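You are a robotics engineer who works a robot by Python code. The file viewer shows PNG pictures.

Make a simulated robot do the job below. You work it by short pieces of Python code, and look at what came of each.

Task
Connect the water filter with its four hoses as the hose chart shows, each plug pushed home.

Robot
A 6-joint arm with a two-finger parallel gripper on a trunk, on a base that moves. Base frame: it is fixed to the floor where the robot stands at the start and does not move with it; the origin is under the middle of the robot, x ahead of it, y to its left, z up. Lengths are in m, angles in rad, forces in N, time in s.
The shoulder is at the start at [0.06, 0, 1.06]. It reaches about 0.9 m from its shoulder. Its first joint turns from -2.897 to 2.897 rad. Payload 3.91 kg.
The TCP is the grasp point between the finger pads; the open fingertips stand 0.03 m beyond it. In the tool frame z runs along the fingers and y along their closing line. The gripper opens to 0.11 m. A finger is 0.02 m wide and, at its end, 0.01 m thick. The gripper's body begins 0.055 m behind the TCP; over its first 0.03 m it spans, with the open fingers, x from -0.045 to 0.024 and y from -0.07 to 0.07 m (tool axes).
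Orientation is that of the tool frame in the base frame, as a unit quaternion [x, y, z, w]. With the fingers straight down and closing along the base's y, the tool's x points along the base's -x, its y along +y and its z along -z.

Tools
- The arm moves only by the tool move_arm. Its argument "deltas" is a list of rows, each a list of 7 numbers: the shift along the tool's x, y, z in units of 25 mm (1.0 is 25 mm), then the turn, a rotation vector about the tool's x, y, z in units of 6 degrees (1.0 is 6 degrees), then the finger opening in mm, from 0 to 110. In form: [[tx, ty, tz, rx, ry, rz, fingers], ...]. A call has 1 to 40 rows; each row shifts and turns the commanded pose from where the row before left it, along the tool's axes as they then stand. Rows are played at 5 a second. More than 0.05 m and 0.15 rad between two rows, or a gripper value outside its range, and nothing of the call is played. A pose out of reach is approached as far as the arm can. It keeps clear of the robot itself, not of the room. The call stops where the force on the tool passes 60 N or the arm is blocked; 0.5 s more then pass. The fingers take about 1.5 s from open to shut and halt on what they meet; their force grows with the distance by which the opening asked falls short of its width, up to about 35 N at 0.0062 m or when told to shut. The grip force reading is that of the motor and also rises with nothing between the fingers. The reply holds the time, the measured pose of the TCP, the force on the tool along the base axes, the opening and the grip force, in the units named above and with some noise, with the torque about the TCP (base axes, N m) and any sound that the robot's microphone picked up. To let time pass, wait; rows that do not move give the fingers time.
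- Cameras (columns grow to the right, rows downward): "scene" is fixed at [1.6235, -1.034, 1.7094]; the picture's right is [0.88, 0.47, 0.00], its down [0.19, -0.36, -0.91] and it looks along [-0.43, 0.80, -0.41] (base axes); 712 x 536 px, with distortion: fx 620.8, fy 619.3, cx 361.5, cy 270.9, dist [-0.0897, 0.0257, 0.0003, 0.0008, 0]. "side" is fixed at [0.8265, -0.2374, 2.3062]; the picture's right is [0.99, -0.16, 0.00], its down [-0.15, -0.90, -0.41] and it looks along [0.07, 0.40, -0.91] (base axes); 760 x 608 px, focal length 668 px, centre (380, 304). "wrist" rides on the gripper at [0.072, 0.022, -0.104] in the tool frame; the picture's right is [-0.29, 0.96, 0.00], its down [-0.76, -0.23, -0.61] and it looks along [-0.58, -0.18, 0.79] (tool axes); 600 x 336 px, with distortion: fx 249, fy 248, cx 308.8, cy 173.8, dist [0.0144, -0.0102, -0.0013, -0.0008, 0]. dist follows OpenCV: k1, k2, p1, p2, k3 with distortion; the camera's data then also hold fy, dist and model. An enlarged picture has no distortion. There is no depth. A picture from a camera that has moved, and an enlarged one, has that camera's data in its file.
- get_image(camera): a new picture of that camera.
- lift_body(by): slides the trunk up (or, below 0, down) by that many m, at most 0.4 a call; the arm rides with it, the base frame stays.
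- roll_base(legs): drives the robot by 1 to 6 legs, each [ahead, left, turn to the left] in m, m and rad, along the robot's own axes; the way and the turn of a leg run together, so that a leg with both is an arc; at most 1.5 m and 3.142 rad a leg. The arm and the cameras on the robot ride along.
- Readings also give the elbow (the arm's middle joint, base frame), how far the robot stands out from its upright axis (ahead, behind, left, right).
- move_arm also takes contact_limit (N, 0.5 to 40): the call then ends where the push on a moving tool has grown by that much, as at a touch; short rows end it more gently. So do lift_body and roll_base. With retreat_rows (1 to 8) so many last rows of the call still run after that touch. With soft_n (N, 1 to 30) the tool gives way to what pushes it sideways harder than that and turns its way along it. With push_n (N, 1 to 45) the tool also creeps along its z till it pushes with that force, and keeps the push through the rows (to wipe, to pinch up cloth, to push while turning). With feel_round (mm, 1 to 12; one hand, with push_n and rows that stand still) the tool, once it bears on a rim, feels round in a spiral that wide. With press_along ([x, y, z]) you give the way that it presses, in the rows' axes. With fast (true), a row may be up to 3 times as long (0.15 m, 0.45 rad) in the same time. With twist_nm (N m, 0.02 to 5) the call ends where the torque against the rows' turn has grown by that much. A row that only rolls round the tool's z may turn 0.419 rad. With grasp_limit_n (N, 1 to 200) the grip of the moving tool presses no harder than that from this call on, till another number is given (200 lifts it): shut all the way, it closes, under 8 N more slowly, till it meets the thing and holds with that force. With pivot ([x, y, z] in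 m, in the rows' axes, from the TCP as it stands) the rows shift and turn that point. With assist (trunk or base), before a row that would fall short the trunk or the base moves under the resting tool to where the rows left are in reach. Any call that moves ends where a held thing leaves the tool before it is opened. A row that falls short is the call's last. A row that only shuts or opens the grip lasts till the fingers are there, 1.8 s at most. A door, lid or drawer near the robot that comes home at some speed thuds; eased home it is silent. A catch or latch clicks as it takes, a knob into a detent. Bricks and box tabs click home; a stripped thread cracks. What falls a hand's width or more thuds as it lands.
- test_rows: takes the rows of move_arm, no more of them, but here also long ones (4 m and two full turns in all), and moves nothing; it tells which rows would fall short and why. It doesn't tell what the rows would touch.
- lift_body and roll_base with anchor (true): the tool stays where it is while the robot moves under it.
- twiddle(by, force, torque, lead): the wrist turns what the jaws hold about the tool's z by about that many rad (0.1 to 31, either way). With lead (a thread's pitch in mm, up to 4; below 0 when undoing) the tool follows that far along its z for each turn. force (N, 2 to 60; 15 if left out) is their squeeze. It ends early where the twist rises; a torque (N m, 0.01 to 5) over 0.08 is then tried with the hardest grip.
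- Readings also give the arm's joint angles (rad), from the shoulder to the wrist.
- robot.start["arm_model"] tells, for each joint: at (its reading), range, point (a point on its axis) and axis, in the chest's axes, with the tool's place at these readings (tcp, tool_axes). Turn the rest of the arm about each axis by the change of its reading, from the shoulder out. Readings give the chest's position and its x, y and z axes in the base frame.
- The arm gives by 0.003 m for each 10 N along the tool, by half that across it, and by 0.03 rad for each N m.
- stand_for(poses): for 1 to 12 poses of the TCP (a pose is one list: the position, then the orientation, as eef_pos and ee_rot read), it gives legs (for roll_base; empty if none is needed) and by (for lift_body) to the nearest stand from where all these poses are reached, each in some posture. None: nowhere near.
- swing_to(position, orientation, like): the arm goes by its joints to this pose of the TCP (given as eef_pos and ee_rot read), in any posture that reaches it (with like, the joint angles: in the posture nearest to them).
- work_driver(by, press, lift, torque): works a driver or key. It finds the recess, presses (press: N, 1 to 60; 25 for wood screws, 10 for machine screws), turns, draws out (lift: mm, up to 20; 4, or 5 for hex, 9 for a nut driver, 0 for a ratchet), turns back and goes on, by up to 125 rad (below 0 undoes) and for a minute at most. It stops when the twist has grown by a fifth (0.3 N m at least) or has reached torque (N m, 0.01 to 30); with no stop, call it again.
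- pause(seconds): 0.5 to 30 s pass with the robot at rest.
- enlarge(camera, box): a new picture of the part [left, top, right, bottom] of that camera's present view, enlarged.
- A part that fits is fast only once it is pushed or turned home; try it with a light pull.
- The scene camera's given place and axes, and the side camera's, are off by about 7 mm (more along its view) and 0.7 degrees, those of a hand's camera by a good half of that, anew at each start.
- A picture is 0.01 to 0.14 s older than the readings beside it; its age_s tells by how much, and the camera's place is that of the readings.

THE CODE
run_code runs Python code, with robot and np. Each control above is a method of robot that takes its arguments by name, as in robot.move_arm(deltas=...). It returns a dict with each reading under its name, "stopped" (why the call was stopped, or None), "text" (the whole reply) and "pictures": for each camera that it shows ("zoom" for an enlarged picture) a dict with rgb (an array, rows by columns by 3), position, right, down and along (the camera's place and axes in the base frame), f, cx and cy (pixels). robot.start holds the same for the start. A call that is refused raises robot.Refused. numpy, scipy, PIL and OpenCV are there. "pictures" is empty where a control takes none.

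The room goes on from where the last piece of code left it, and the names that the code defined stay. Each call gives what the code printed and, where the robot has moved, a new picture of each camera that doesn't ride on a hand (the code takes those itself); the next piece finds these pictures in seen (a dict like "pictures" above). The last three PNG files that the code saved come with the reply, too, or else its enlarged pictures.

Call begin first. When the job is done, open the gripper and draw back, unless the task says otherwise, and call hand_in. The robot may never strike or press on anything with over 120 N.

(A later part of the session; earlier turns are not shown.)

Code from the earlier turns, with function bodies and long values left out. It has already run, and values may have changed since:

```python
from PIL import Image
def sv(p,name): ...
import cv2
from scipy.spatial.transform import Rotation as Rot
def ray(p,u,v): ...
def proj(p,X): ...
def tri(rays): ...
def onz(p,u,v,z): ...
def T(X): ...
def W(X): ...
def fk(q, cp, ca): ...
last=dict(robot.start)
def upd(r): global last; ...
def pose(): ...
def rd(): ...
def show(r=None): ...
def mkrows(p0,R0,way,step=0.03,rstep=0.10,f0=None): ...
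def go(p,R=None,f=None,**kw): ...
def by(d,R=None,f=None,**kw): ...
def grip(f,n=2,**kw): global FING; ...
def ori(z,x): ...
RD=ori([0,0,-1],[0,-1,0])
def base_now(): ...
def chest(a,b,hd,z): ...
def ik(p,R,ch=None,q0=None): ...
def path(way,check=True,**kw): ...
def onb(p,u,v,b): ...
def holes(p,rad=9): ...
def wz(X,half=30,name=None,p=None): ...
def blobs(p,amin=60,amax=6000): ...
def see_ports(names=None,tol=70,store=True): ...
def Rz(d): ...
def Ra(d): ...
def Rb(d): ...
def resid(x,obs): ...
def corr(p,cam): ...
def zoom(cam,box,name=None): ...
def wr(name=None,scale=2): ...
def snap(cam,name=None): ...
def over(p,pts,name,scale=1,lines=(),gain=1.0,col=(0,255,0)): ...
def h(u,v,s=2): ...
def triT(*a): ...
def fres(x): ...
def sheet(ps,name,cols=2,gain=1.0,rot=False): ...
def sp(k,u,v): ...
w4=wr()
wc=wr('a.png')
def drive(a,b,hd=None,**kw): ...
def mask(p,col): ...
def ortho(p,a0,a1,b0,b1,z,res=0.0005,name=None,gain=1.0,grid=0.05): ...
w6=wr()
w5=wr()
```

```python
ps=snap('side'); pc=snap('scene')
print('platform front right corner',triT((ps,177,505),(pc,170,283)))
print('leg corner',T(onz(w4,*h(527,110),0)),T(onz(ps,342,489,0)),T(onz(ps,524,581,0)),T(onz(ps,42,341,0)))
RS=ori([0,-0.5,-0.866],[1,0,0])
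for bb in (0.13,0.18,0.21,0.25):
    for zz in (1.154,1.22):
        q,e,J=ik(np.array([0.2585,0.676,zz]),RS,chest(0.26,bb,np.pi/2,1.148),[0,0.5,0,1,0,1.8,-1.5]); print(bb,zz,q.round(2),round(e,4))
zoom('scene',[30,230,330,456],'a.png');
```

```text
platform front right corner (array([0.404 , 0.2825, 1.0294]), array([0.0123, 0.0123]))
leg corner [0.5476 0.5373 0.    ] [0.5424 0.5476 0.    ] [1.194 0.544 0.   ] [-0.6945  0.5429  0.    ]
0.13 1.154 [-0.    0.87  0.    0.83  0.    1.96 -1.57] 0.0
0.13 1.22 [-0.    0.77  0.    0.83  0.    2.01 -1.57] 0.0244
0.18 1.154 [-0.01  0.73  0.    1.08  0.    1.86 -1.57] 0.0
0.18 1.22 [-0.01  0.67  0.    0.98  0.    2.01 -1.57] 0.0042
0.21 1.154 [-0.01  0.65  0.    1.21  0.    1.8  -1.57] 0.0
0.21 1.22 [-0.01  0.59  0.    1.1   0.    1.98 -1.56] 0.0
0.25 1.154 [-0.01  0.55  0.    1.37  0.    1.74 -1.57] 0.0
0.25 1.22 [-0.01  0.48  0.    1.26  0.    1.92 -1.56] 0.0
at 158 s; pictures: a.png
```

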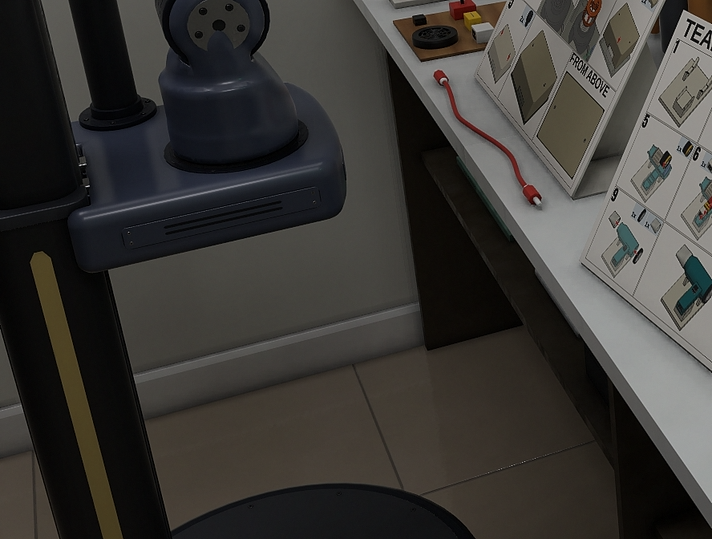

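```python
drive(0.26,0.21,np.pi/2)
upd(robot.lift_body(by=0.008))
go([0.2585,0.58,1.27],ori([0,0,-1],[1,0,0]),90)
go([0.2585,0.62,1.23],RS)
go([0.2585,0.676,1.22],RS)
wr('a.png'); zoom('scene',[200,60,400,260],'b.png');
```

```text
t=159.3 p [0.256  0.5832 1.281 ] x [-0.002 -1.     0.001] z [ 0.002 -0.001 -1.   ] F [-0.3 -0.6 -0.2] M [ 0.    0.   -0.02] w 0.1095 g 0.2 | stopped: None
    q [0.   0.01 0.   1.52 0.   1.6  0.01] elbow [0.258 0.245 1.504] base [0.26 0.21] hd 1.583 chestz 1.140 {}
t=163.5 p [0.2581 0.5807 1.2677] x [ 1.    -0.001  0.004] z [ 0.004 -0.001 -1.   ] F [-0.3  0.4  0.3] M [-0.01 -0.02 -0.02] w 0.0896 g 0.1 | stopped: None
    q [ 0.01  0.01  0.    1.58 -0.    1.55 -1.57] elbow [0.257 0.246 1.51 ] base [0.26 0.21] hd 1.583 chestz 1.145 {}
t=165.2 p [0.2606 0.6211 1.2307] x [ 1.     0.    -0.008] z [-0.007 -0.501 -0.865] F [0.2 0.9 0.1] M [ 0.02  0.03 -0.04] w 0.0896 g 0.0 | stopped: None
    q [ 0.02  0.43  0.    1.29  0.    1.94 -1.58] elbow [0.258 0.394 1.493] base [0.26 0.21] hd 1.583 chestz 1.145 {}
t=166.8 p [0.2577 0.6713 1.2221] x [1.    0.003 0.003] z [ 0.005 -0.499 -0.866] F [-0.3  0.   0. ] M [-0.01  0.01 -0.02] w 0.0896 g 0.0 | stopped: None
    q [ 0.01  0.57  0.    1.11 -0.    1.98 -1.57] elbow [0.257 0.442 1.47 ] base [0.26 0.21] hd 1.583 chestz 1.145 {}
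at 167 s; pictures: scene, side, a.png, b.png
```

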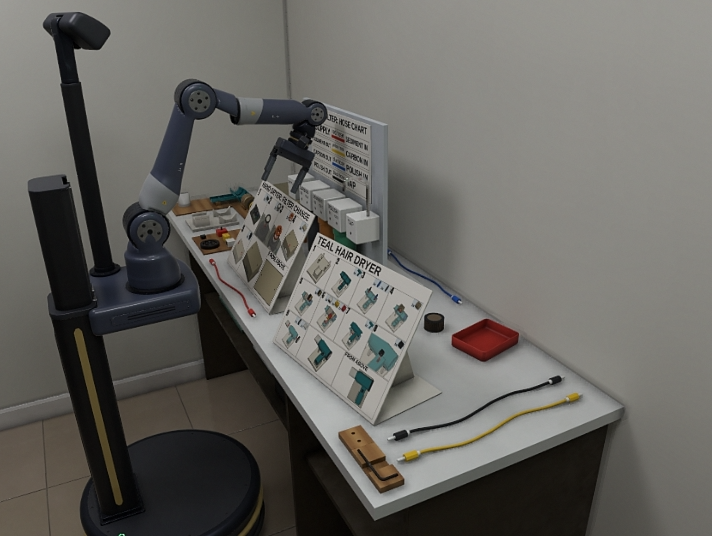

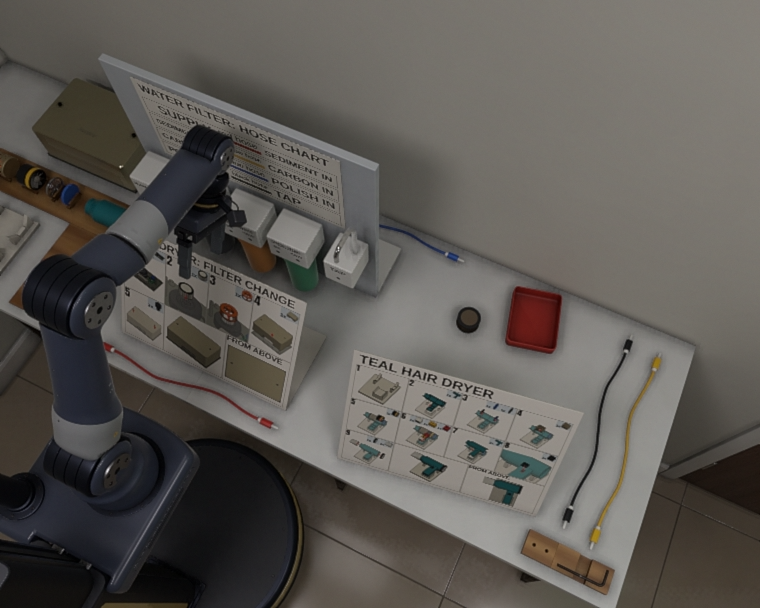

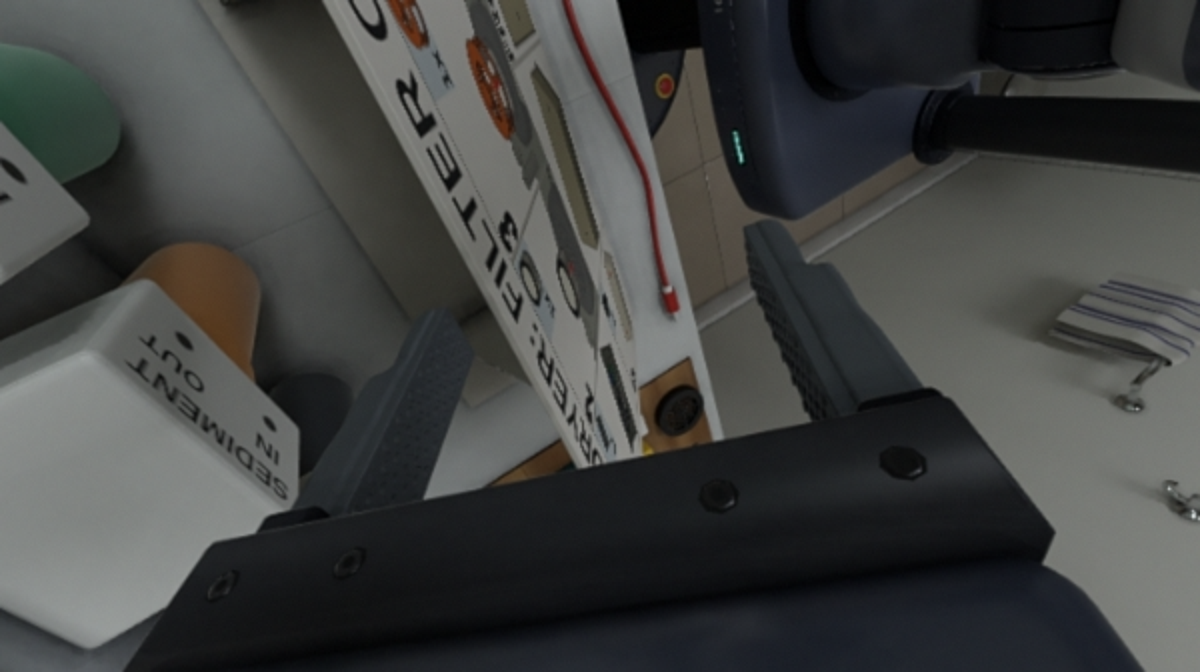

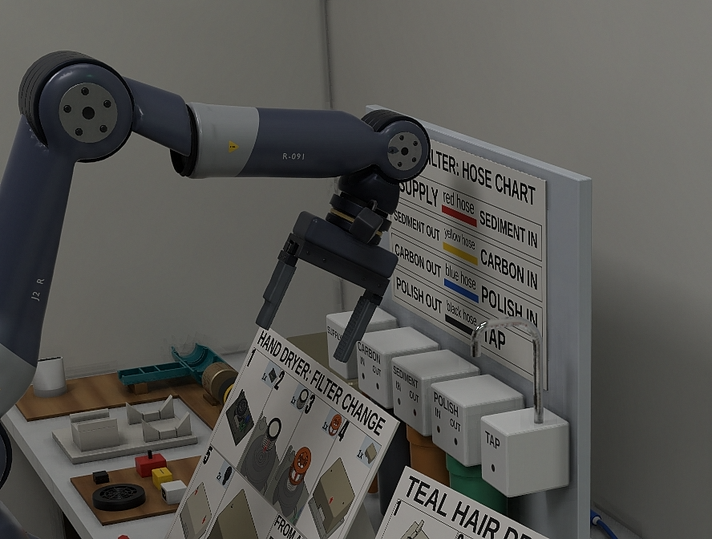

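```python
def fine(p,R,f=None,tol=0.001,n=3,**kw):
    p=np.array(p,float)
    go(p,R,f,quiet=True,**kw)
    for i in range(n):
        if last['stopped']: break
        pp,RR=pose()
        if np.linalg.norm(pp-p)<tol*1.5 and np.linalg.norm(Rot.from_matrix(RR.T@R).as_rotvec())<0.012: break
        go(p,R,quiet=True,**kw)
    show()
fine([0.2585,0.675,1.152],RS,contact_limit=4)
grip(20,2); 
z=zoom('wrist',[200,40,450,230]); sv(z,'a.png')
grip(0,4)
GS=pose()
by([0,0,0.012],RS,contact_limit=12,still=4)
zoom('scene',[200,120,400,330],'b.png');
```

```text
t=170.1 p [0.2583 0.6748 1.1534] x [ 1.    -0.007  0.005] z [ 0.001 -0.501 -0.865] F [ 0.2 -0.3  0.1] M [ 0.05 -0.04  0.02] w 0.0896 g 0.0 | stopped: None
    q [ 0.01  0.63  0.    1.23  0.    1.8  -1.56] elbow [0.258 0.46  1.458] base [0.26 0.21] hd 1.583 chestz 1.145 {}
t=171.4 p [0.2585 0.6755 1.1537] x [ 1.    -0.007 -0.003] z [-0.006 -0.5   -0.866] F [ 1.1  0.7 -0.3] M [-0.02 -0.01 -0.01] w 0.0202 g 0.0 | stopped: None
    q [ 0.01  0.64  0.    1.23  0.    1.8  -1.57] elbow [0.261 0.464 1.454] base [0.26 0.21] hd 1.583 chestz 1.145 {}
t=172.8 p [0.2591 0.674  1.1529] x [ 1.    -0.007 -0.005] z [-0.008 -0.499 -0.867] F [-0.1 -0.6  0.5] M [ 0.07  0.07 -0.03] w 0.0030 g 34.9 | stopped: None
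    q [ 0.01  0.63  0.    1.23  0.    1.8  -1.57] elbow [0.257 0.462 1.456] base [0.26 0.21] hd 1.583 chestz 1.145 {}
t=174.3 p [0.2569 0.6759 1.1655] x [1.    0.002 0.005] z [ 0.005 -0.503 -0.865] F [ 0.2  1.  -2.4] M [ 0.16 -0.01 -0.02] w 0.0030 g 35.0 | stopped: None
    q [ 0.01  0.63  0.    1.2  -0.    1.84 -1.57] elbow [0.258 0.46  1.46 ] base [0.26 0.21] hd 1.583 chestz 1.145 {}
at 174 s; pictures: scene, side, a.png, b.png
```

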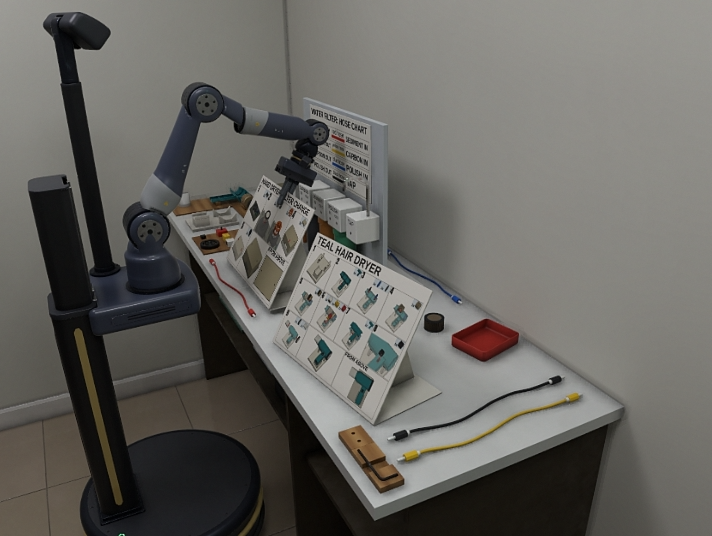

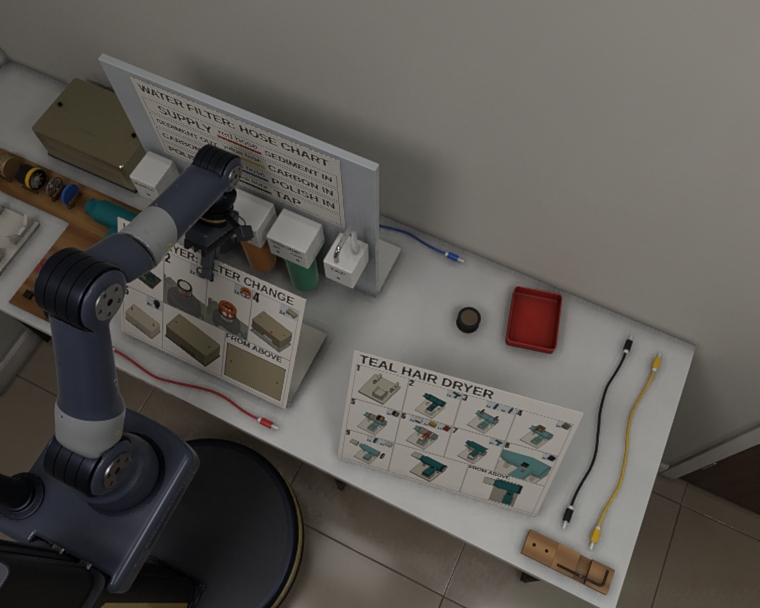

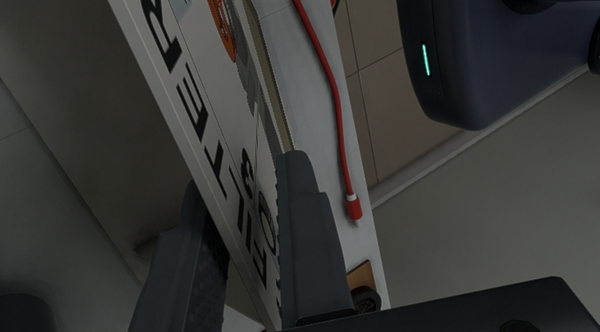

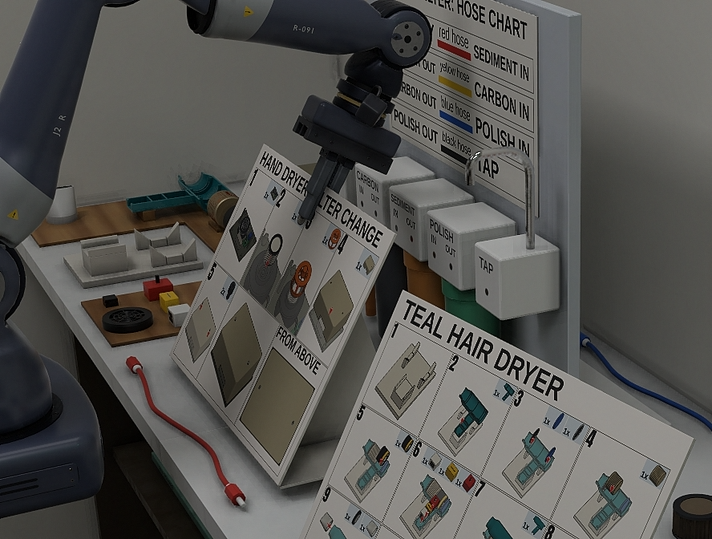

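```python
go([0.2585,0.665,1.21],RS,step=0.012,still=3)
drive(0.26,-0.19)
print(last['gripper_width'])
drive(0.26,-0.19,0.0)
snap('scene','a.png')
drive(1.37,-0.19)
drive(1.37,-0.19,-np.pi/2)
rd(); show(); wr('b.png');
```

```text
t=175.8 p [0.2605 0.6683 1.2092] x [ 1.     0.    -0.004] z [-0.004 -0.494 -0.869] F [-0.3  0.6 -2.4] M [ 0.17 -0.02  0.  ] w 0.0030 g 34.9 | stopped: None
    q [ 0.02  0.56  0.    1.16 -0.    1.94 -1.58] elbow [0.256 0.442 1.47 ] base [0.26 0.21] hd 1.583 chestz 1.145 {}
t=178.4 p [0.2591 0.2688 1.2081] x [ 1.     0.001 -0.001] z [-0.001 -0.497 -0.868] F [ 0.2  0.4 -3. ] M [ 0.15 -0.02 -0.02] w 0.0030 g 34.9 | stopped: None
    q [ 0.02  0.57  0.    1.16 -0.    1.93 -1.58] elbow [0.258 0.042 1.469] base [ 0.257 -0.191] hd 1.579 chestz 1.145 {}
0.003
t=182.5 p [ 0.7141 -0.1872  1.2097] x [ 0.008 -1.    -0.002] z [-0.495 -0.002 -0.869] F [-0.3  0.5 -2.8] M [-0.01 -0.18  0.02] w 0.0030 g 34.6 | stopped: None
    q [ 0.02  0.56  0.    1.16 -0.    1.93 -1.58] elbow [ 0.49  -0.184  1.468] base [ 0.253 -0.188] hd 0.015 chestz 1.145 {}
t=188.2 p [ 1.8171 -0.195   1.2097] x [-0.    -1.    -0.003] z [-0.495  0.002 -0.869] F [-0.8 -0.9 -2. ] M [ 0.02 -0.16 -0.01] w 0.0030 g 34.3 | stopped: None
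    q [ 0.02  0.56  0.    1.16 -0.    1.93 -1.58] elbow [ 1.587 -0.193  1.47 ] base [ 1.359 -0.194] hd 0.012 chestz 1.145 {}
t=192.7 p [ 1.3663 -0.6456  1.2093] x [-1.     0.007 -0.006] z [ 0.008  0.497 -0.868] F [ 0.8 -0.8 -3.8] M [-0.13  0.02 -0.02] w 0.0030 g 34.6 | stopped: None
    q [ 0.02  0.56  0.    1.16 -0.    1.94 -1.58] elbow [ 1.367 -0.42   1.47 ] base [ 1.373 -0.187] hd -1.566 chestz 1.145 {}
t=193.2 p [ 1.3667 -0.6456  1.2093] x [-1.     0.006 -0.003] z [ 0.005  0.494 -0.869] F [-0.4 -0.  -3.9] M [-0.15  0.02 -0.01] w 0.0030 g 34.9 | stopped: None
    q [ 0.02  0.56  0.    1.16 -0.    1.93 -1.58] elbow [ 1.367 -0.42   1.47 ] base [ 1.373 -0.187] hd -1.566 chestz 1.145 {}
at 193 s; pictures: scene, side, a.png, b.png
```

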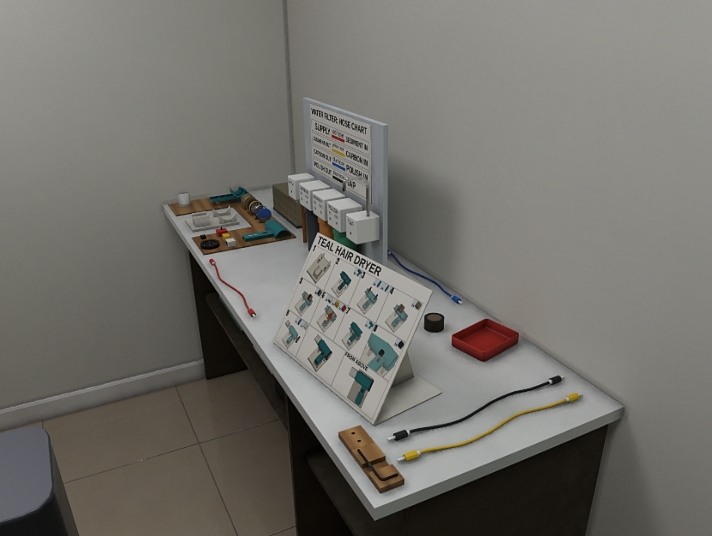

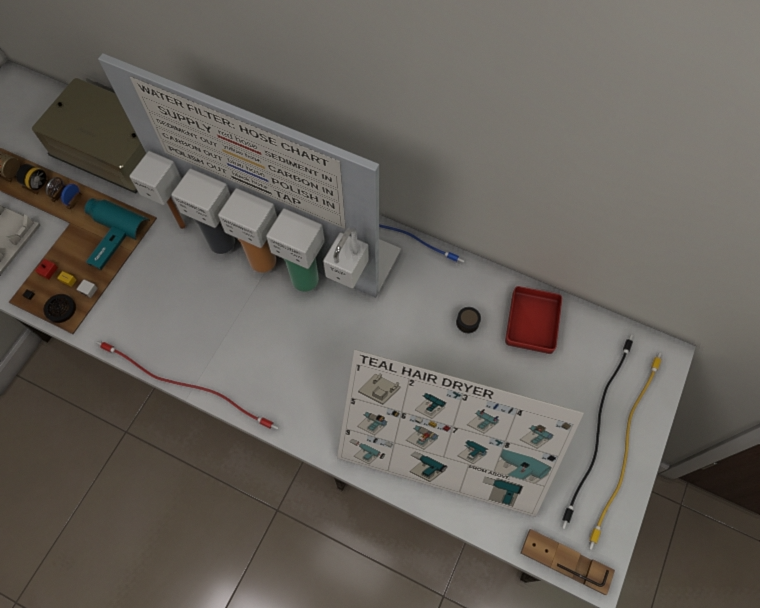

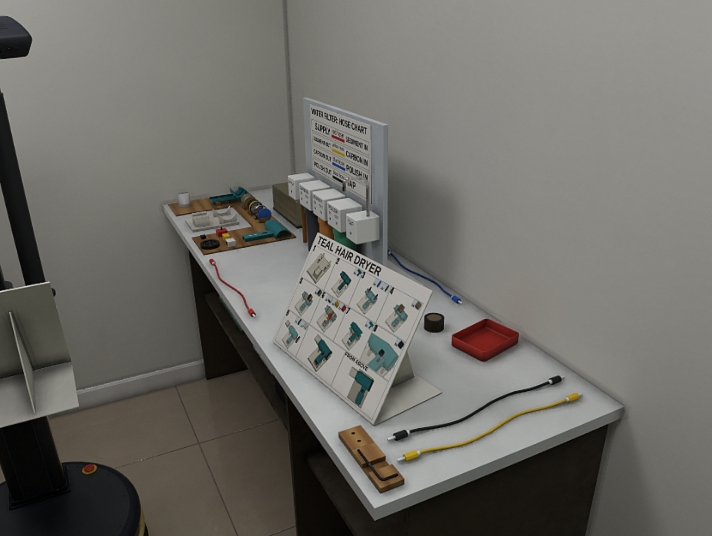

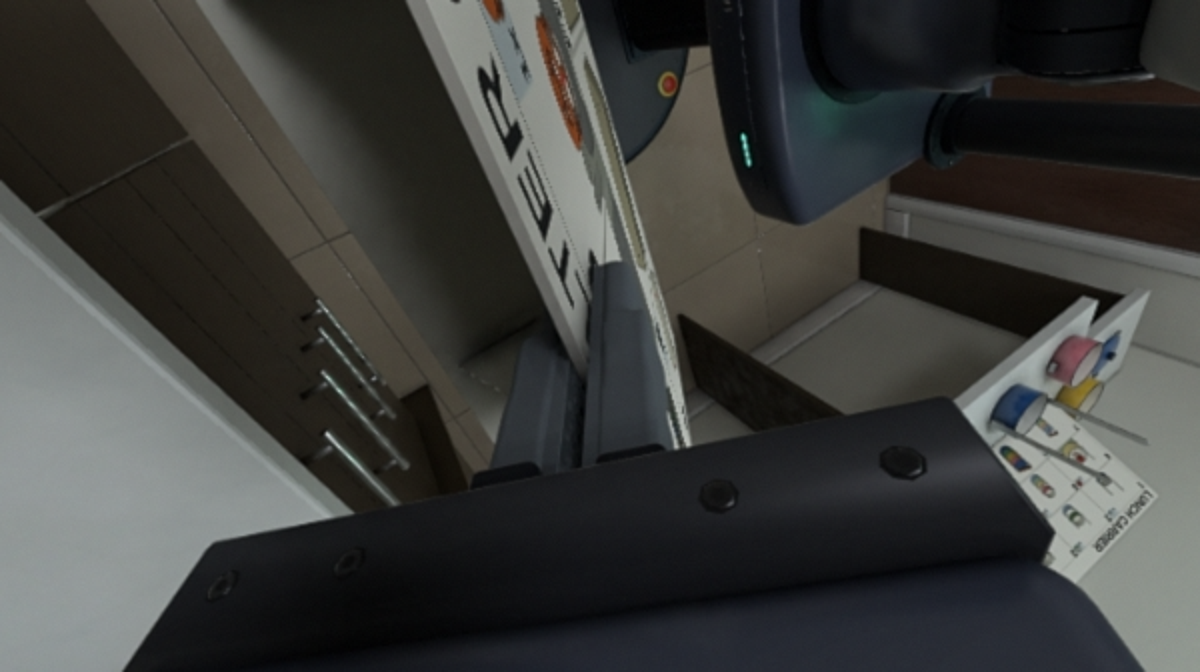

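```python
RS2=Rz(180)@RS
drive(1.375,-0.50,-np.pi/2)
go([1.375,-0.97,1.19],RS2,step=0.012)
go([1.375,-1.005,1.175],RS2,step=0.012,still=3)
wr('a.png')
go([1.375,-1.005,1.152],RS2,contact_limit=4,still=3)
```

```text
t=195.6 p [ 1.3642 -0.9563  1.2086] x [-1.     0.012  0.   ] z [ 0.006  0.497 -0.868] F [ 0.3 -0.2 -2.2] M [-0.13 -0.01  0.01] w 0.0030 g 35.2 | stopped: None
    q [ 0.02  0.57  0.    1.16 -0.    1.94 -1.58] elbow [ 1.369 -0.73   1.468] base [ 1.373 -0.499] hd -1.572 chestz 1.145 {}
t=196.6 p [ 1.3744 -0.9692  1.1887] x [-1.     0.003 -0.006] z [ 0.007  0.499 -0.867] F [-0.3  1.  -2.5] M [-0.18 -0.    0.  ] w 0.0030 g 35.3 | stopped: None
    q [-0.01  0.62  0.    1.14  0.01  1.91 -1.56] elbow [ 1.371 -0.743  1.458] base [ 1.373 -0.499] hd -1.572 chestz 1.145 {}
t=198.0 p [ 1.3751 -1.0055  1.1748] x [-1.    -0.002  0.004] z [-0.004  0.499 -0.866] F [-0.4  0.2 -1.9] M [-0.15 -0.02 -0.03] w 0.0030 g 35.4 | stopped: None
    q [-0.01  0.73  0.    1.    0.    1.94 -1.57] elbow [ 1.373 -0.778  1.436] base [ 1.373 -0.499] hd -1.572 chestz 1.145 {}
t=199.7 p [ 1.377  -1.0029  1.1544] x [-1.    -0.002  0.004] z [-0.004  0.499 -0.866] F [ 0.   0.1 -2.6] M [-0.17 -0.01  0.01] w 0.0030 g 35.1 | stopped: None
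    q [-0.01  0.74  0.    1.04  0.    1.88 -1.57] elbow [ 1.373 -0.784  1.435] base [ 1.373 -0.499] hd -1.572 chestz 1.145 {}
at 200 s; pictures: scene, side, a.png
```

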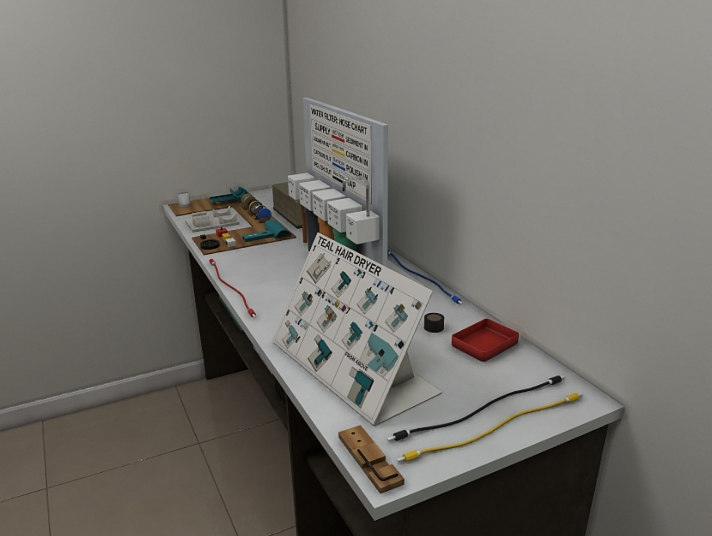

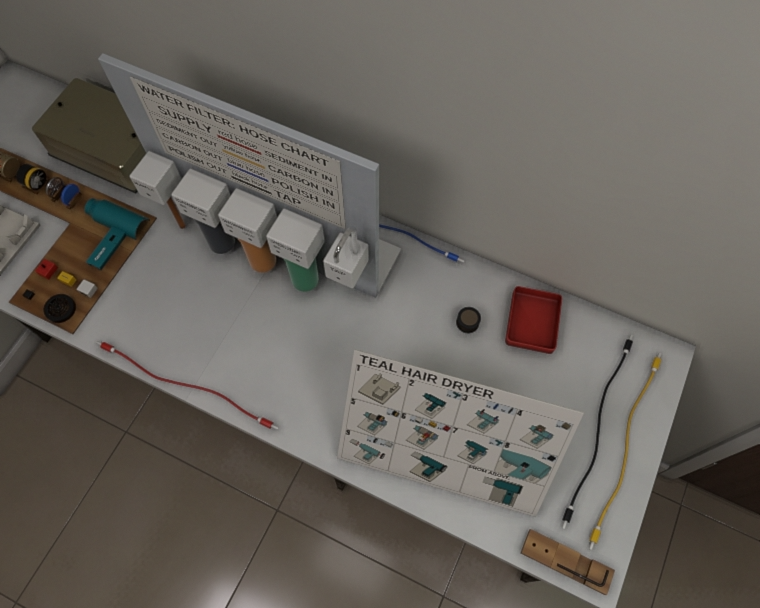

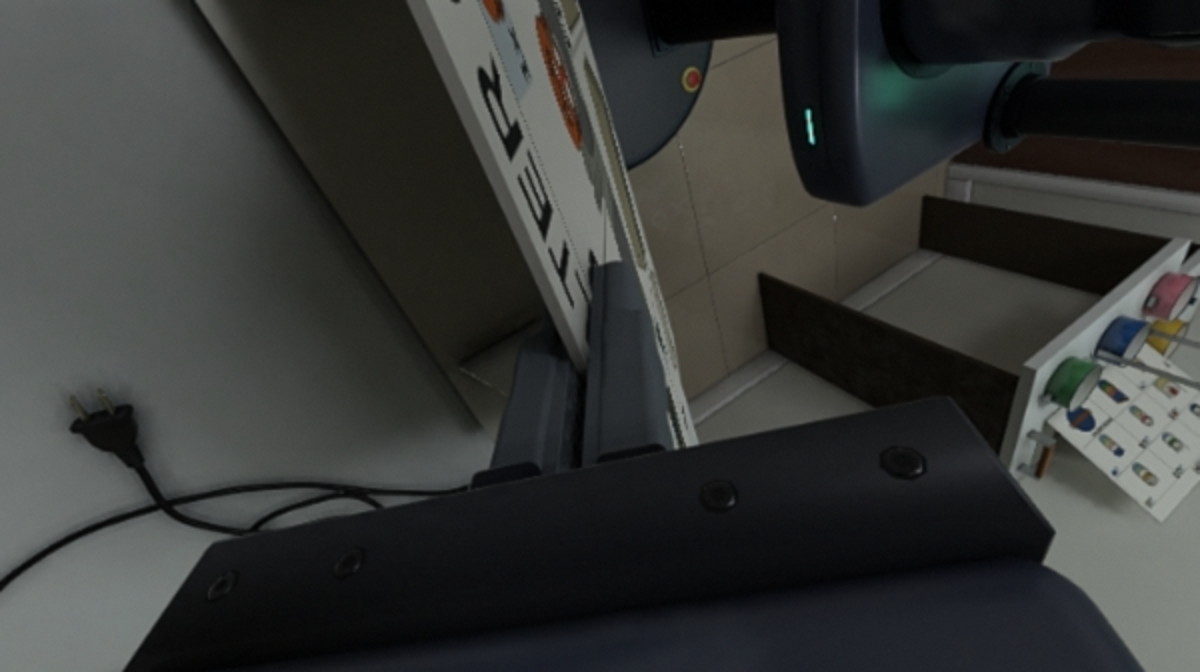

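```python
for i in range(5):
    r=by([0,0,-0.0015],RS2,contact_limit=3,still=4)
    if r['force'][2]>-0.6: break
PARK=pose()
if last['force'][2]>-0.8:
    grip(12,3); grip(90,3)
    go([1.376,-0.995,1.215],RS2,step=0.015)
    go([1.376,-0.93,1.26],Rz(180)@ori([0,-0.2,-1],[1,0,0]))
    go([1.376,-0.87,1.30],Rz(180)@RD)
    wp=wr('a.png')
```

```text
t=200.9 p [ 1.3748 -1.0045  1.1516] x [-1.     0.003 -0.003] z [ 0.004  0.502 -0.865] F [-0.4  0.2 -2.1] M [-0.14 -0.03  0.01] w 0.0030 g 34.8 | stopped: None
    q [-0.01  0.74  0.    1.04  0.    1.87 -1.57] elbow [ 1.373 -0.782  1.435] base [ 1.373 -0.499] hd -1.572 chestz 1.145 {}
t=202.0 p [ 1.3758 -1.0038  1.1522] x [-1.     0.003 -0.005] z [ 0.006  0.502 -0.865] F [-0.8  0.6 -1.9] M [-0.13 -0.07  0.  ] w 0.0030 g 35.0 | stopped: stopped in row 3: the force on the tool changed by as much as was asked; the commanded pose now lies on the row's line, as far along as the tool got
    q [-0.01  0.75  0.    1.04  0.01  1.87 -1.56] elbow [ 1.374 -0.783  1.43 ] base [ 1.373 -0.499] hd -1.572 chestz 1.145 {}
t=203.0 p [ 1.3758 -1.0039  1.1523] x [-1.     0.003 -0.005] z [ 0.006  0.502 -0.865] F [-0.3  0.2 -0.9] M [-0.15 -0.08  0.01] w 0.0030 g 34.9 | stopped: stopped in row 3: the force on the tool changed by as much as was asked; the commanded pose now lies on the row's line, as far along as the tool got
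    q [-0.01  0.75  0.    1.04  0.01  1.88 -1.56] elbow [ 1.374 -0.783  1.43 ] base [ 1.373 -0.499] hd -1.572 chestz 1.145 {}
t=204.1 p [ 1.3758 -1.0042  1.1523] x [-1.     0.003 -0.005] z [ 0.006  0.502 -0.865] F [-0.5  0.7 -1.6] M [-0.12 -0.05  0.03] w 0.0030 g 35.5 | stopped: stopped in row 3: the force on the tool changed by as much as was asked; the commanded pose now lies on the row's line, as far along as the tool got
    q [-0.01  0.75  0.    1.04  0.01  1.88 -1.56] elbow [ 1.373 -0.783  1.436] base [ 1.373 -0.499] hd -1.572 chestz 1.145 {}
t=205.1 p [ 1.3758 -1.0043  1.1523] x [-1.     0.003 -0.005] z [ 0.006  0.502 -0.865] F [-0.8  0.5 -0.7] M [-0.13 -0.1  -0.01] w 0.0030 g 35.1 | stopped: stopped in row 2: the force on the tool changed by as much as was asked; the commanded pose now lies on the row's line, as far along as the tool got
    q [-0.01  0.75  0.    1.04  0.01  1.88 -1.56] elbow [ 1.373 -0.783  1.436] base [ 1.373 -0.499] hd -1.572 chestz 1.145 {}
t=206.0 p [ 1.3759 -1.0041  1.1526] x [-1.     0.003 -0.004] z [ 0.005  0.504 -0.864] F [ 0.6 -0.7 -0.1] M [ 0.03 -0.03  0.02] w 0.0117 g 0.1 | stopped: None
    q [-0.01  0.75  0.    1.04  0.01  1.88 -1.56] elbow [ 1.373 -0.783  1.436] base [ 1.373 -0.499] hd -1.572 chestz 1.145 {}
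t=207.8 p [ 1.3758 -1.0043  1.1525] x [-1.     0.003 -0.003] z [ 0.004  0.507 -0.862] F [0.1 0.1 0.1] M [-0.   -0.01 -0.01] w 0.0903 g 0.1 | stopped: None
    q [-0.01  0.75  0.    1.04  0.    1.88 -1.56] elbow [ 1.372 -0.785  1.433] base [ 1.373 -0.499] hd -1.572 chestz 1.145 {}
t=209.2 p [ 1.3751 -0.9941  1.2148] x [-1.     0.003 -0.001] z [ 0.002  0.49  -0.872] F [ 0.9  0.9 -0.5] M [0.01 0.01 0.02] w 0.0903 g 0.1 | stopped: None
    q [-0.01  0.67  0.    0.98  0.    2.   -1.56] elbow [ 1.376 -0.763  1.449] base [ 1.373 -0.499] hd -1.572 chestz 1.145 {}
t=210.6 p [ 1.3773 -0.9283  1.2595] x [-1.    -0.004  0.   ] z [-0.001  0.2   -0.98 ] F [0.2 0.5 0.8] M [-0.   -0.01  0.01] w 0.0903 g 0.0 | stopped: None
    q [-0.02  0.29  0.    1.31  0.    1.74 -1.56] elbow [ 1.375 -0.636  1.501] base [ 1.373 -0.499] hd -1.572 chestz 1.145 {}
t=214.7 p [ 1.3746 -0.8735  1.3026] x [0.    1.    0.003] z [-0.001  0.003 -1.   ] F [-0.1  0.7 -0.5] M [0.04 0.03 0.03] w 0.0903 g 0.1 | stopped: None
    q [-0.01  0.02  0.    1.47  0.    1.66  0.01] elbow [ 1.37  -0.538  1.509] base [ 1.373 -0.499] hd -1.572 chestz 1.145 {}
at 215 s; pictures: scene, side, a.png
```

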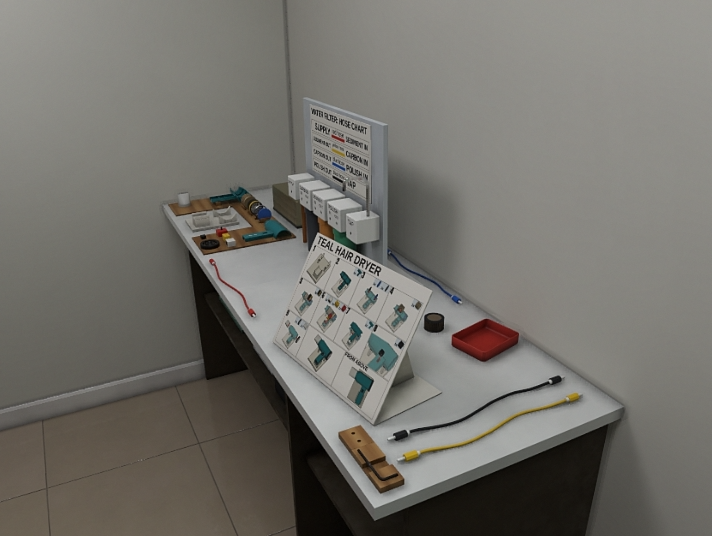

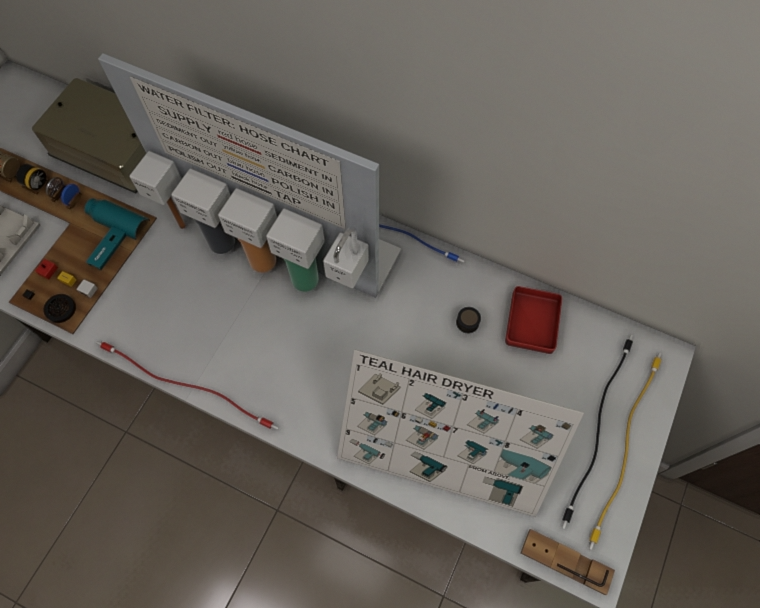

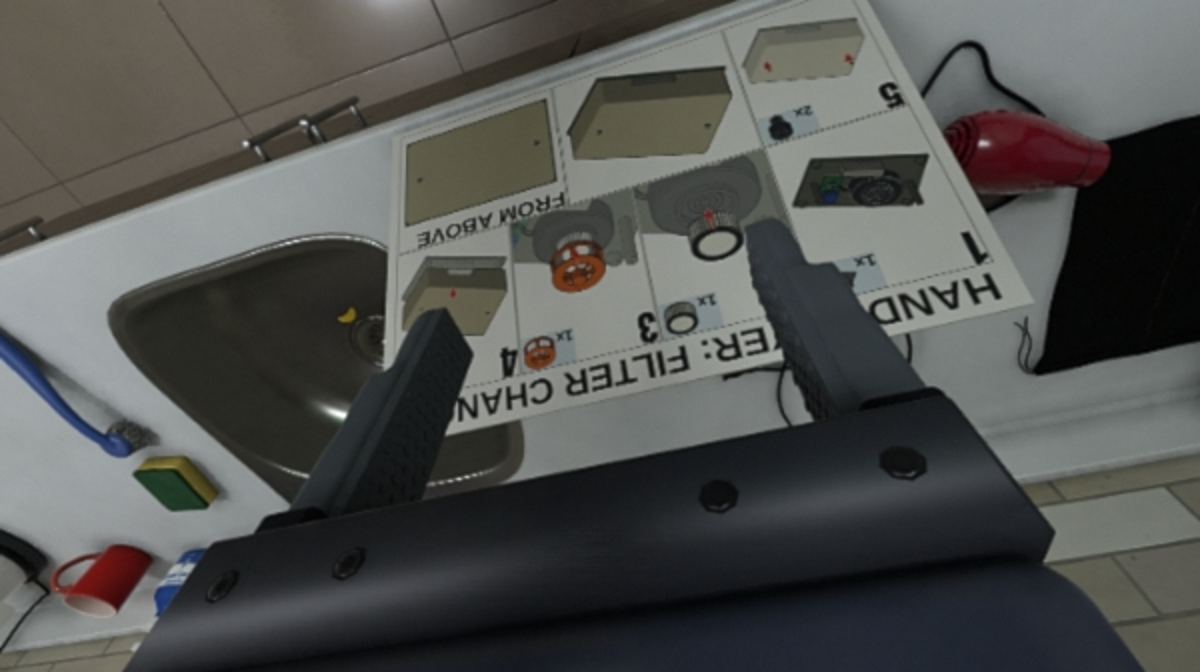

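```python
go([1.375,-0.85,1.30],Rz(180)@RD,quiet=True)
drive(1.37,-0.19); drive(1.37,-0.19,0); drive(0.2,-0.19); drive(0.2,-0.19,np.pi/2); drive(0.18,0.06,np.pi/2)
def Rd(d,tilt=0):
    # tool frame for a plug whose tip points along horizontal angle d (deg from +a); tilt leans the wrist back over the hose
    return Rz(d-90)@Ra(tilt)@RD
go([0.06,0.49,1.10],Rd(180),110)
go([0.05,0.49,1.00],Rd(180))
z=wz([0.035,0.488,0.908],45,'a.png')
ortho(z,-0.01,0.09,0.46,0.52,0.908,0.0001,'b.png',1.6,0.01);
```

```text
t=217.5 p [ 1.3741 -0.5374  1.2987] x [-0.009  1.     0.002] z [ 0.001  0.002 -1.   ] F [ 0.6  0.2 -0.5] M [ 0.04 -0.02  0.01] w 0.0903 g 0.0 | stopped: None
    q [-0.01 -0.04  0.    1.54  0.    1.65  0.  ] elbow [ 1.368 -0.203  1.511] base [ 1.371 -0.182] hd -1.572 chestz 1.144 {}
t=222.0 p [ 1.7191 -0.1854  1.2997] x [-1.    -0.022  0.   ] z [ 0.  0. -1.] F [-0.4 -0.1  0.4] M [-0.01  0.01  0.  ] w 0.0903 g 0.1 | stopped: None
    q [-0.01 -0.04  0.    1.54  0.    1.65  0.  ] elbow [ 1.385 -0.197  1.509] base [ 1.37  -0.194] hd 0.017 chestz 1.146 {}
t=228.0 p [ 0.5432 -0.1851  1.2986] x [-0.999 -0.051  0.002] z [-0.002 -0.001 -1.   ] F [-0.3 -0.2 -0.2] M [0.01 0.01 0.02] w 0.0903 g 0.1 | stopped: None
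    q [-0.01 -0.04  0.    1.54  0.    1.65  0.  ] elbow [ 0.206 -0.208  1.509] base [ 0.19  -0.201] hd 0.047 chestz 1.145 {}
t=232.3 p [0.2068 0.1561 1.2992] x [-0.02 -1.    0.  ] z [ 0.  0. -1.] F [ 0.2 -0.3  0.3] M [ 0.03 -0.03 -0.03] w 0.0903 g 0.0 | stopped: None
    q [-0.01 -0.04  0.    1.54  0.    1.65  0.  ] elbow [ 0.204 -0.182  1.509] base [ 0.2   -0.199] hd 1.542 chestz 1.145 {}
t=234.4 p [0.1759 0.4128 1.2979] x [ 0.011 -1.     0.003] z [ 0.001 -0.003 -1.   ] F [-0.5 -0.7  0.3] M [0.02 0.03 0.01] w 0.0903 g 0.0 | stopped: None
    q [-0.01 -0.04  0.    1.54  0.    1.65  0.  ] elbow [0.187 0.077 1.508] base [0.181 0.066] hd 1.573 chestz 1.145 {}
t=238.2 p [0.0598 0.491  1.0984] x [1.    0.001 0.001] z [ 0.001 -0.002 -1.   ] F [ 0.6  0.4 -0.3] M [-0.   -0.01  0.01] w 0.1098 g 0.0 | stopped: None
    q [-0.31  0.39  0.    1.7   0.    1.06 -1.25] elbow [0.148 0.224 1.495] base [0.181 0.066] hd 1.573 chestz 1.145 {}
t=239.4 p [0.0514 0.4892 0.9993] x [ 1.    -0.001  0.001] z [ 0.001 -0.002 -1.   ] F [ 0.  -0.7 -0.8] M [0.02 0.   0.02] w 0.1098 g 0.1 | stopped: None
    q [-0.34  0.58  0.    1.78  0.    0.78 -1.23] elbow [0.122 0.288 1.465] base [0.181 0.066] hd 1.573 chestz 1.146 {}
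at 239 s; pictures: scene, side, a.png, b.png
```

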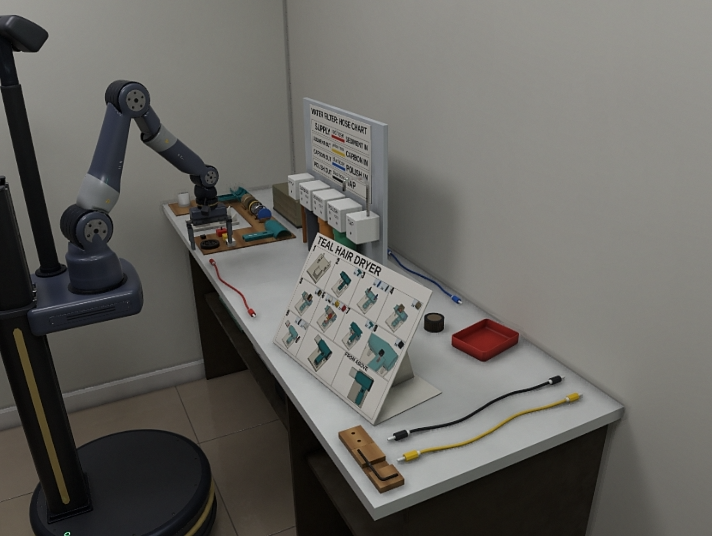

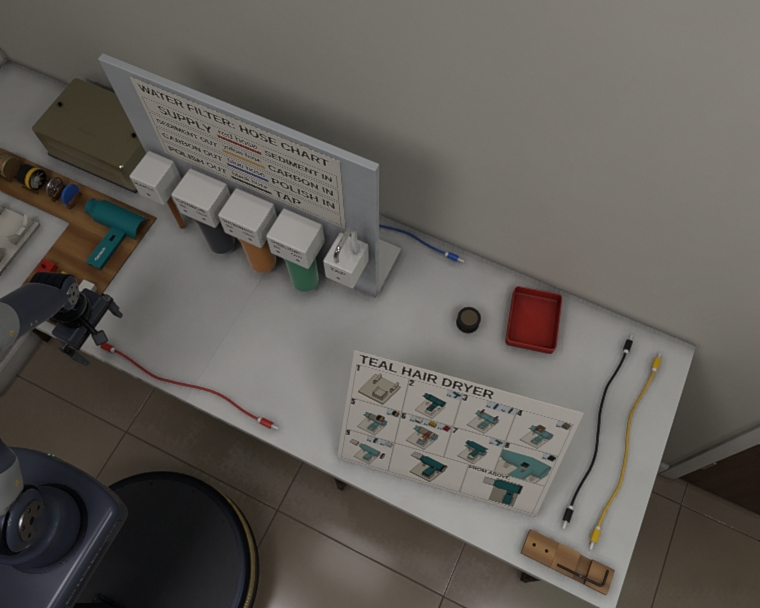

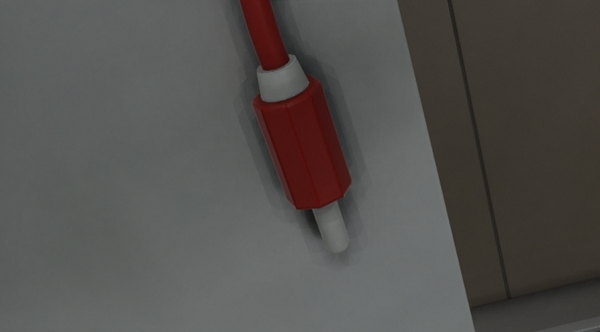

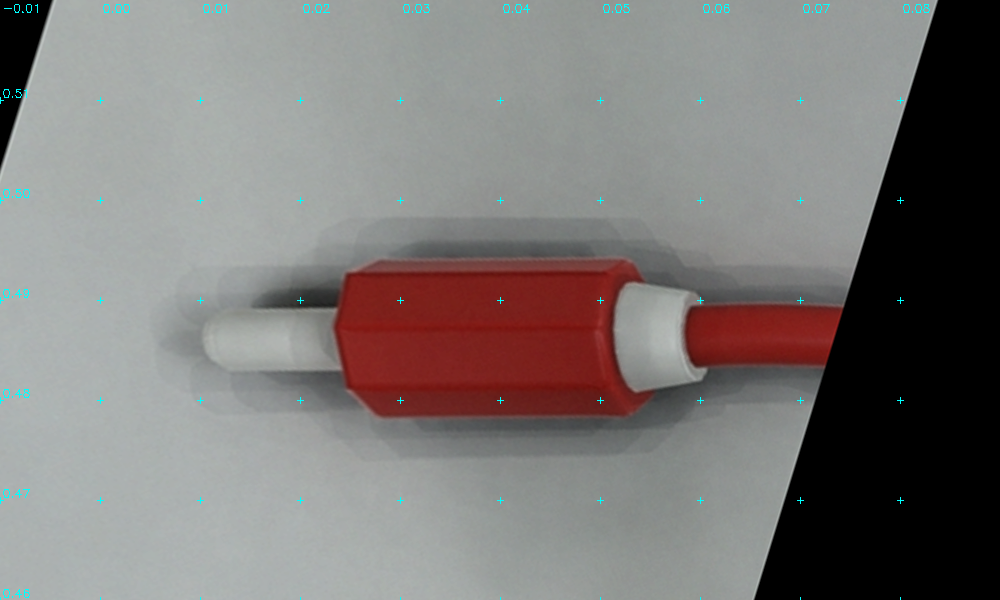

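```python
go([0.06,0.54,0.95],Rd(180),0)
go([0.06,0.54,0.936],Rd(180),quiet=True)
go([0.06,0.54,0.920],Rd(180),contact_limit=2.5,step=0.002)
rd(); show()
go([0.06,0.54,0.97],Rd(180),40,quiet=True)
fine([0.041,0.4863,0.955],Rd(180),40)
z=wz([0.035,0.488,0.908],45,'a.png')
ortho(z,-0.01,0.09,0.46,0.52,0.9075,0.0001,'b.png',1.6,0.01);
```

```text
t=240.8 p [0.0594 0.5415 0.955 ] x [ 1.    -0.001 -0.002] z [-0.002  0.006 -1.   ] F [-0.3  0.2  0.2] M [ 0.01 -0.    0.01] w 0.0006 g 0.0 | stopped: None
    q [-0.28  0.77  0.    1.64  0.    0.73 -1.29] elbow [0.116 0.341 1.424] base [0.181 0.066] hd 1.573 chestz 1.146 {}
t=242.7 p [0.0597 0.5411 0.9305] x [ 1.    -0.003 -0.001] z [-0.001  0.002 -1.   ] F [ 0.   0.3 -0.5] M [-0.03 -0.01  0.02] w 0.0000 g 27.2 | stopped: stopped in row 4: the force on the tool changed by as much as was asked; the commanded pose now lies on the row's line, as far along as the tool got
    q [-0.28  0.82  0.    1.64  0.    0.68 -1.29] elbow [0.112 0.356 1.417] base [0.181 0.066] hd 1.573 chestz 1.145 {}
t=243.2 p [0.0597 0.5411 0.9306] x [ 1.    -0.003 -0.001] z [-0.001  0.002 -1.   ] F [-0.   0.4  0. ] M [ 0.   -0.02 -0.03] w 0.0000 g 27.4 | stopped: None
    q [-0.28  0.82  0.    1.64  0.    0.68 -1.29] elbow [0.112 0.356 1.417] base [0.181 0.066] hd 1.573 chestz 1.146 {}
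t=245.3 p [0.0413 0.4851 0.9552] x [ 1.    -0.001  0.001] z [ 0.001 -0.002 -1.   ] F [-0.2 -0.1 -0.4] M [-0.01  0.03  0.02] w 0.0400 g 0.0 | stopped: None
    q [-0.36  0.69  0.    1.8  -0.    0.66 -1.2 ] elbow [0.103 0.318 1.444] base [0.181 0.066] hd 1.573 chestz 1.146 {}
at 245 s; pictures: scene, side, a.png, b.png
```

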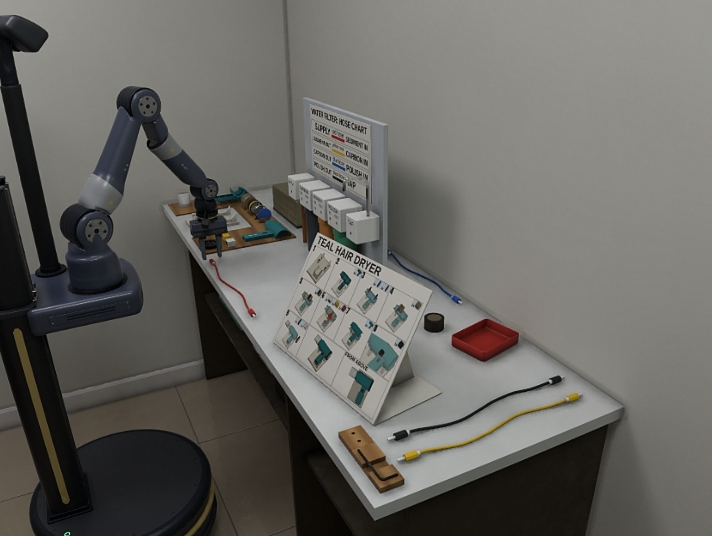

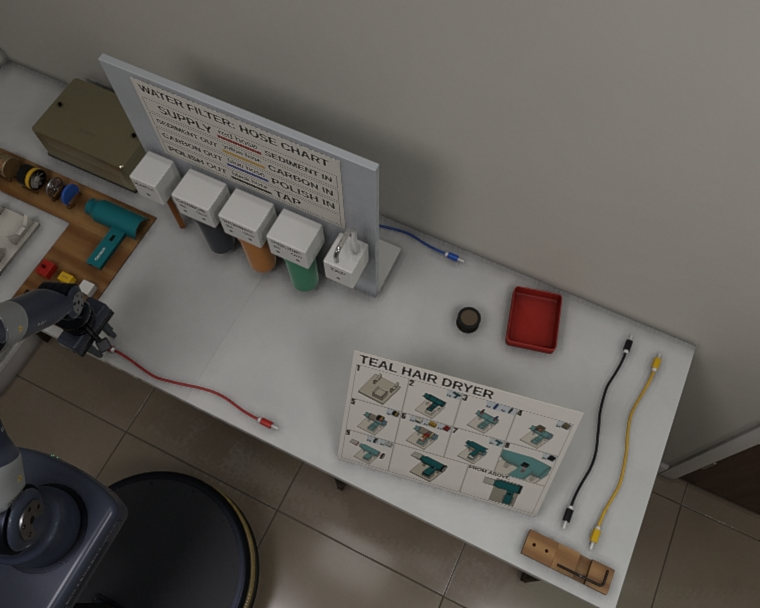

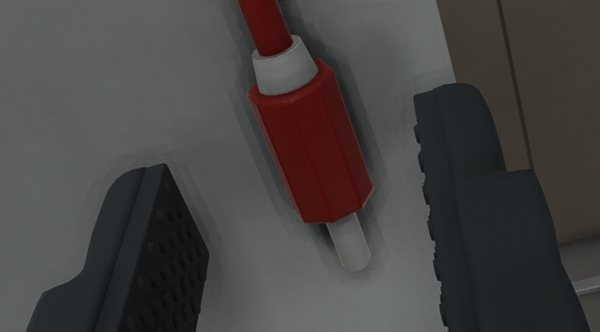

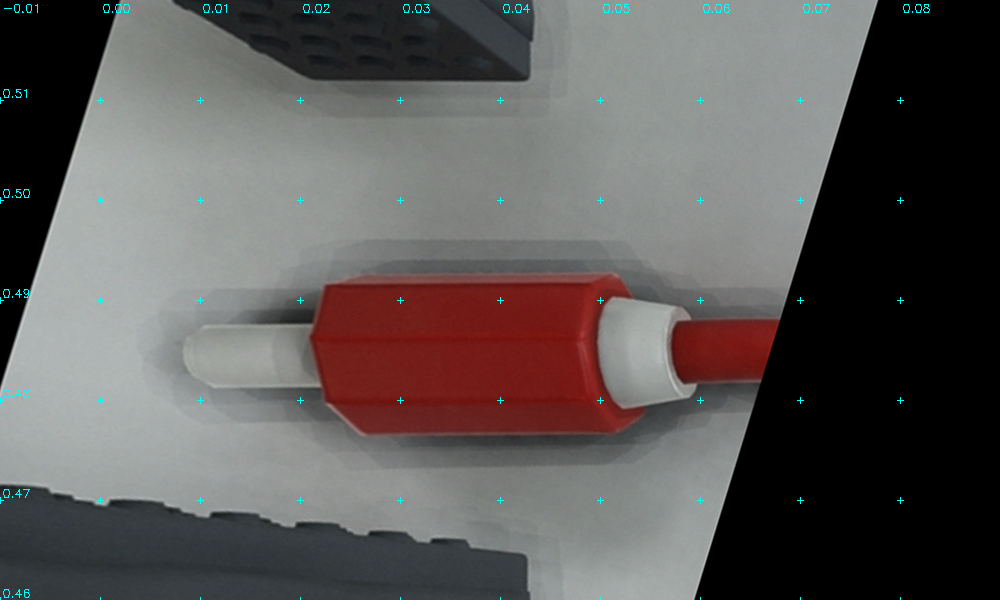

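```python
fine([0.041,0.4848,0.9325],Rd(180),30,contact_limit=3)
grip(0,4)
G=pose()
z=zoom('wrist',[230,105,370,183],'a.png')
by([0,0,0.04],Rd(180),step=0.012,still=3)
z=zoom('wrist',[230,105,370,183],'b.png')
def toolpts(pts): 
    p,R=pose(); return [p+R@np.array(x) for x in pts]
over(z,toolpts([[-0.0325,0,0.024],[-0.015,0,0.024],[0.011,0,0.024],[0.018,0,0.024]]),'b.png',2,gain=1.8)
```

```text
t=247.2 p [0.0399 0.4854 0.9329] x [1.    0.001 0.004] z [ 0.004  0.001 -1.   ] F [-0.5 -0.3 -0.1] M [0.05 0.01 0.  ] w 0.0303 g 0.1 | stopped: None
    q [-0.37  0.74  0.    1.8  -0.01  0.59 -1.19] elbow [0.098 0.33  1.433] base [0.181 0.066] hd 1.573 chestz 1.146 {}
t=248.6 p [0.04   0.4856 0.9332] x [1.    0.001 0.004] z [ 0.004  0.001 -1.   ] F [ 0.1 -0.2  0.3] M [-0.    0.02 -0.03] w 0.0144 g 35.1 | stopped: None
    q [-0.37  0.74  0.    1.8  -0.01  0.6  -1.19] elbow [0.099 0.331 1.434] base [0.181 0.066] hd 1.573 chestz 1.146 {}
t=250.4 p [0.0393 0.4835 0.9718] x [ 1.     0.001 -0.002] z [-0.002  0.006 -1.   ] F [-0.4  0.6  0.2] M [-0.01  0.03  0.01] w 0.0144 g 34.4 | stopped: None
    q [-0.37  0.65  0.    1.8  -0.    0.69 -1.2 ] elbow [0.11  0.303 1.455] base [0.181 0.066] hd 1.573 chestz 1.146 {}
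at 250 s; pictures: scene, side, a.png, b.png
```

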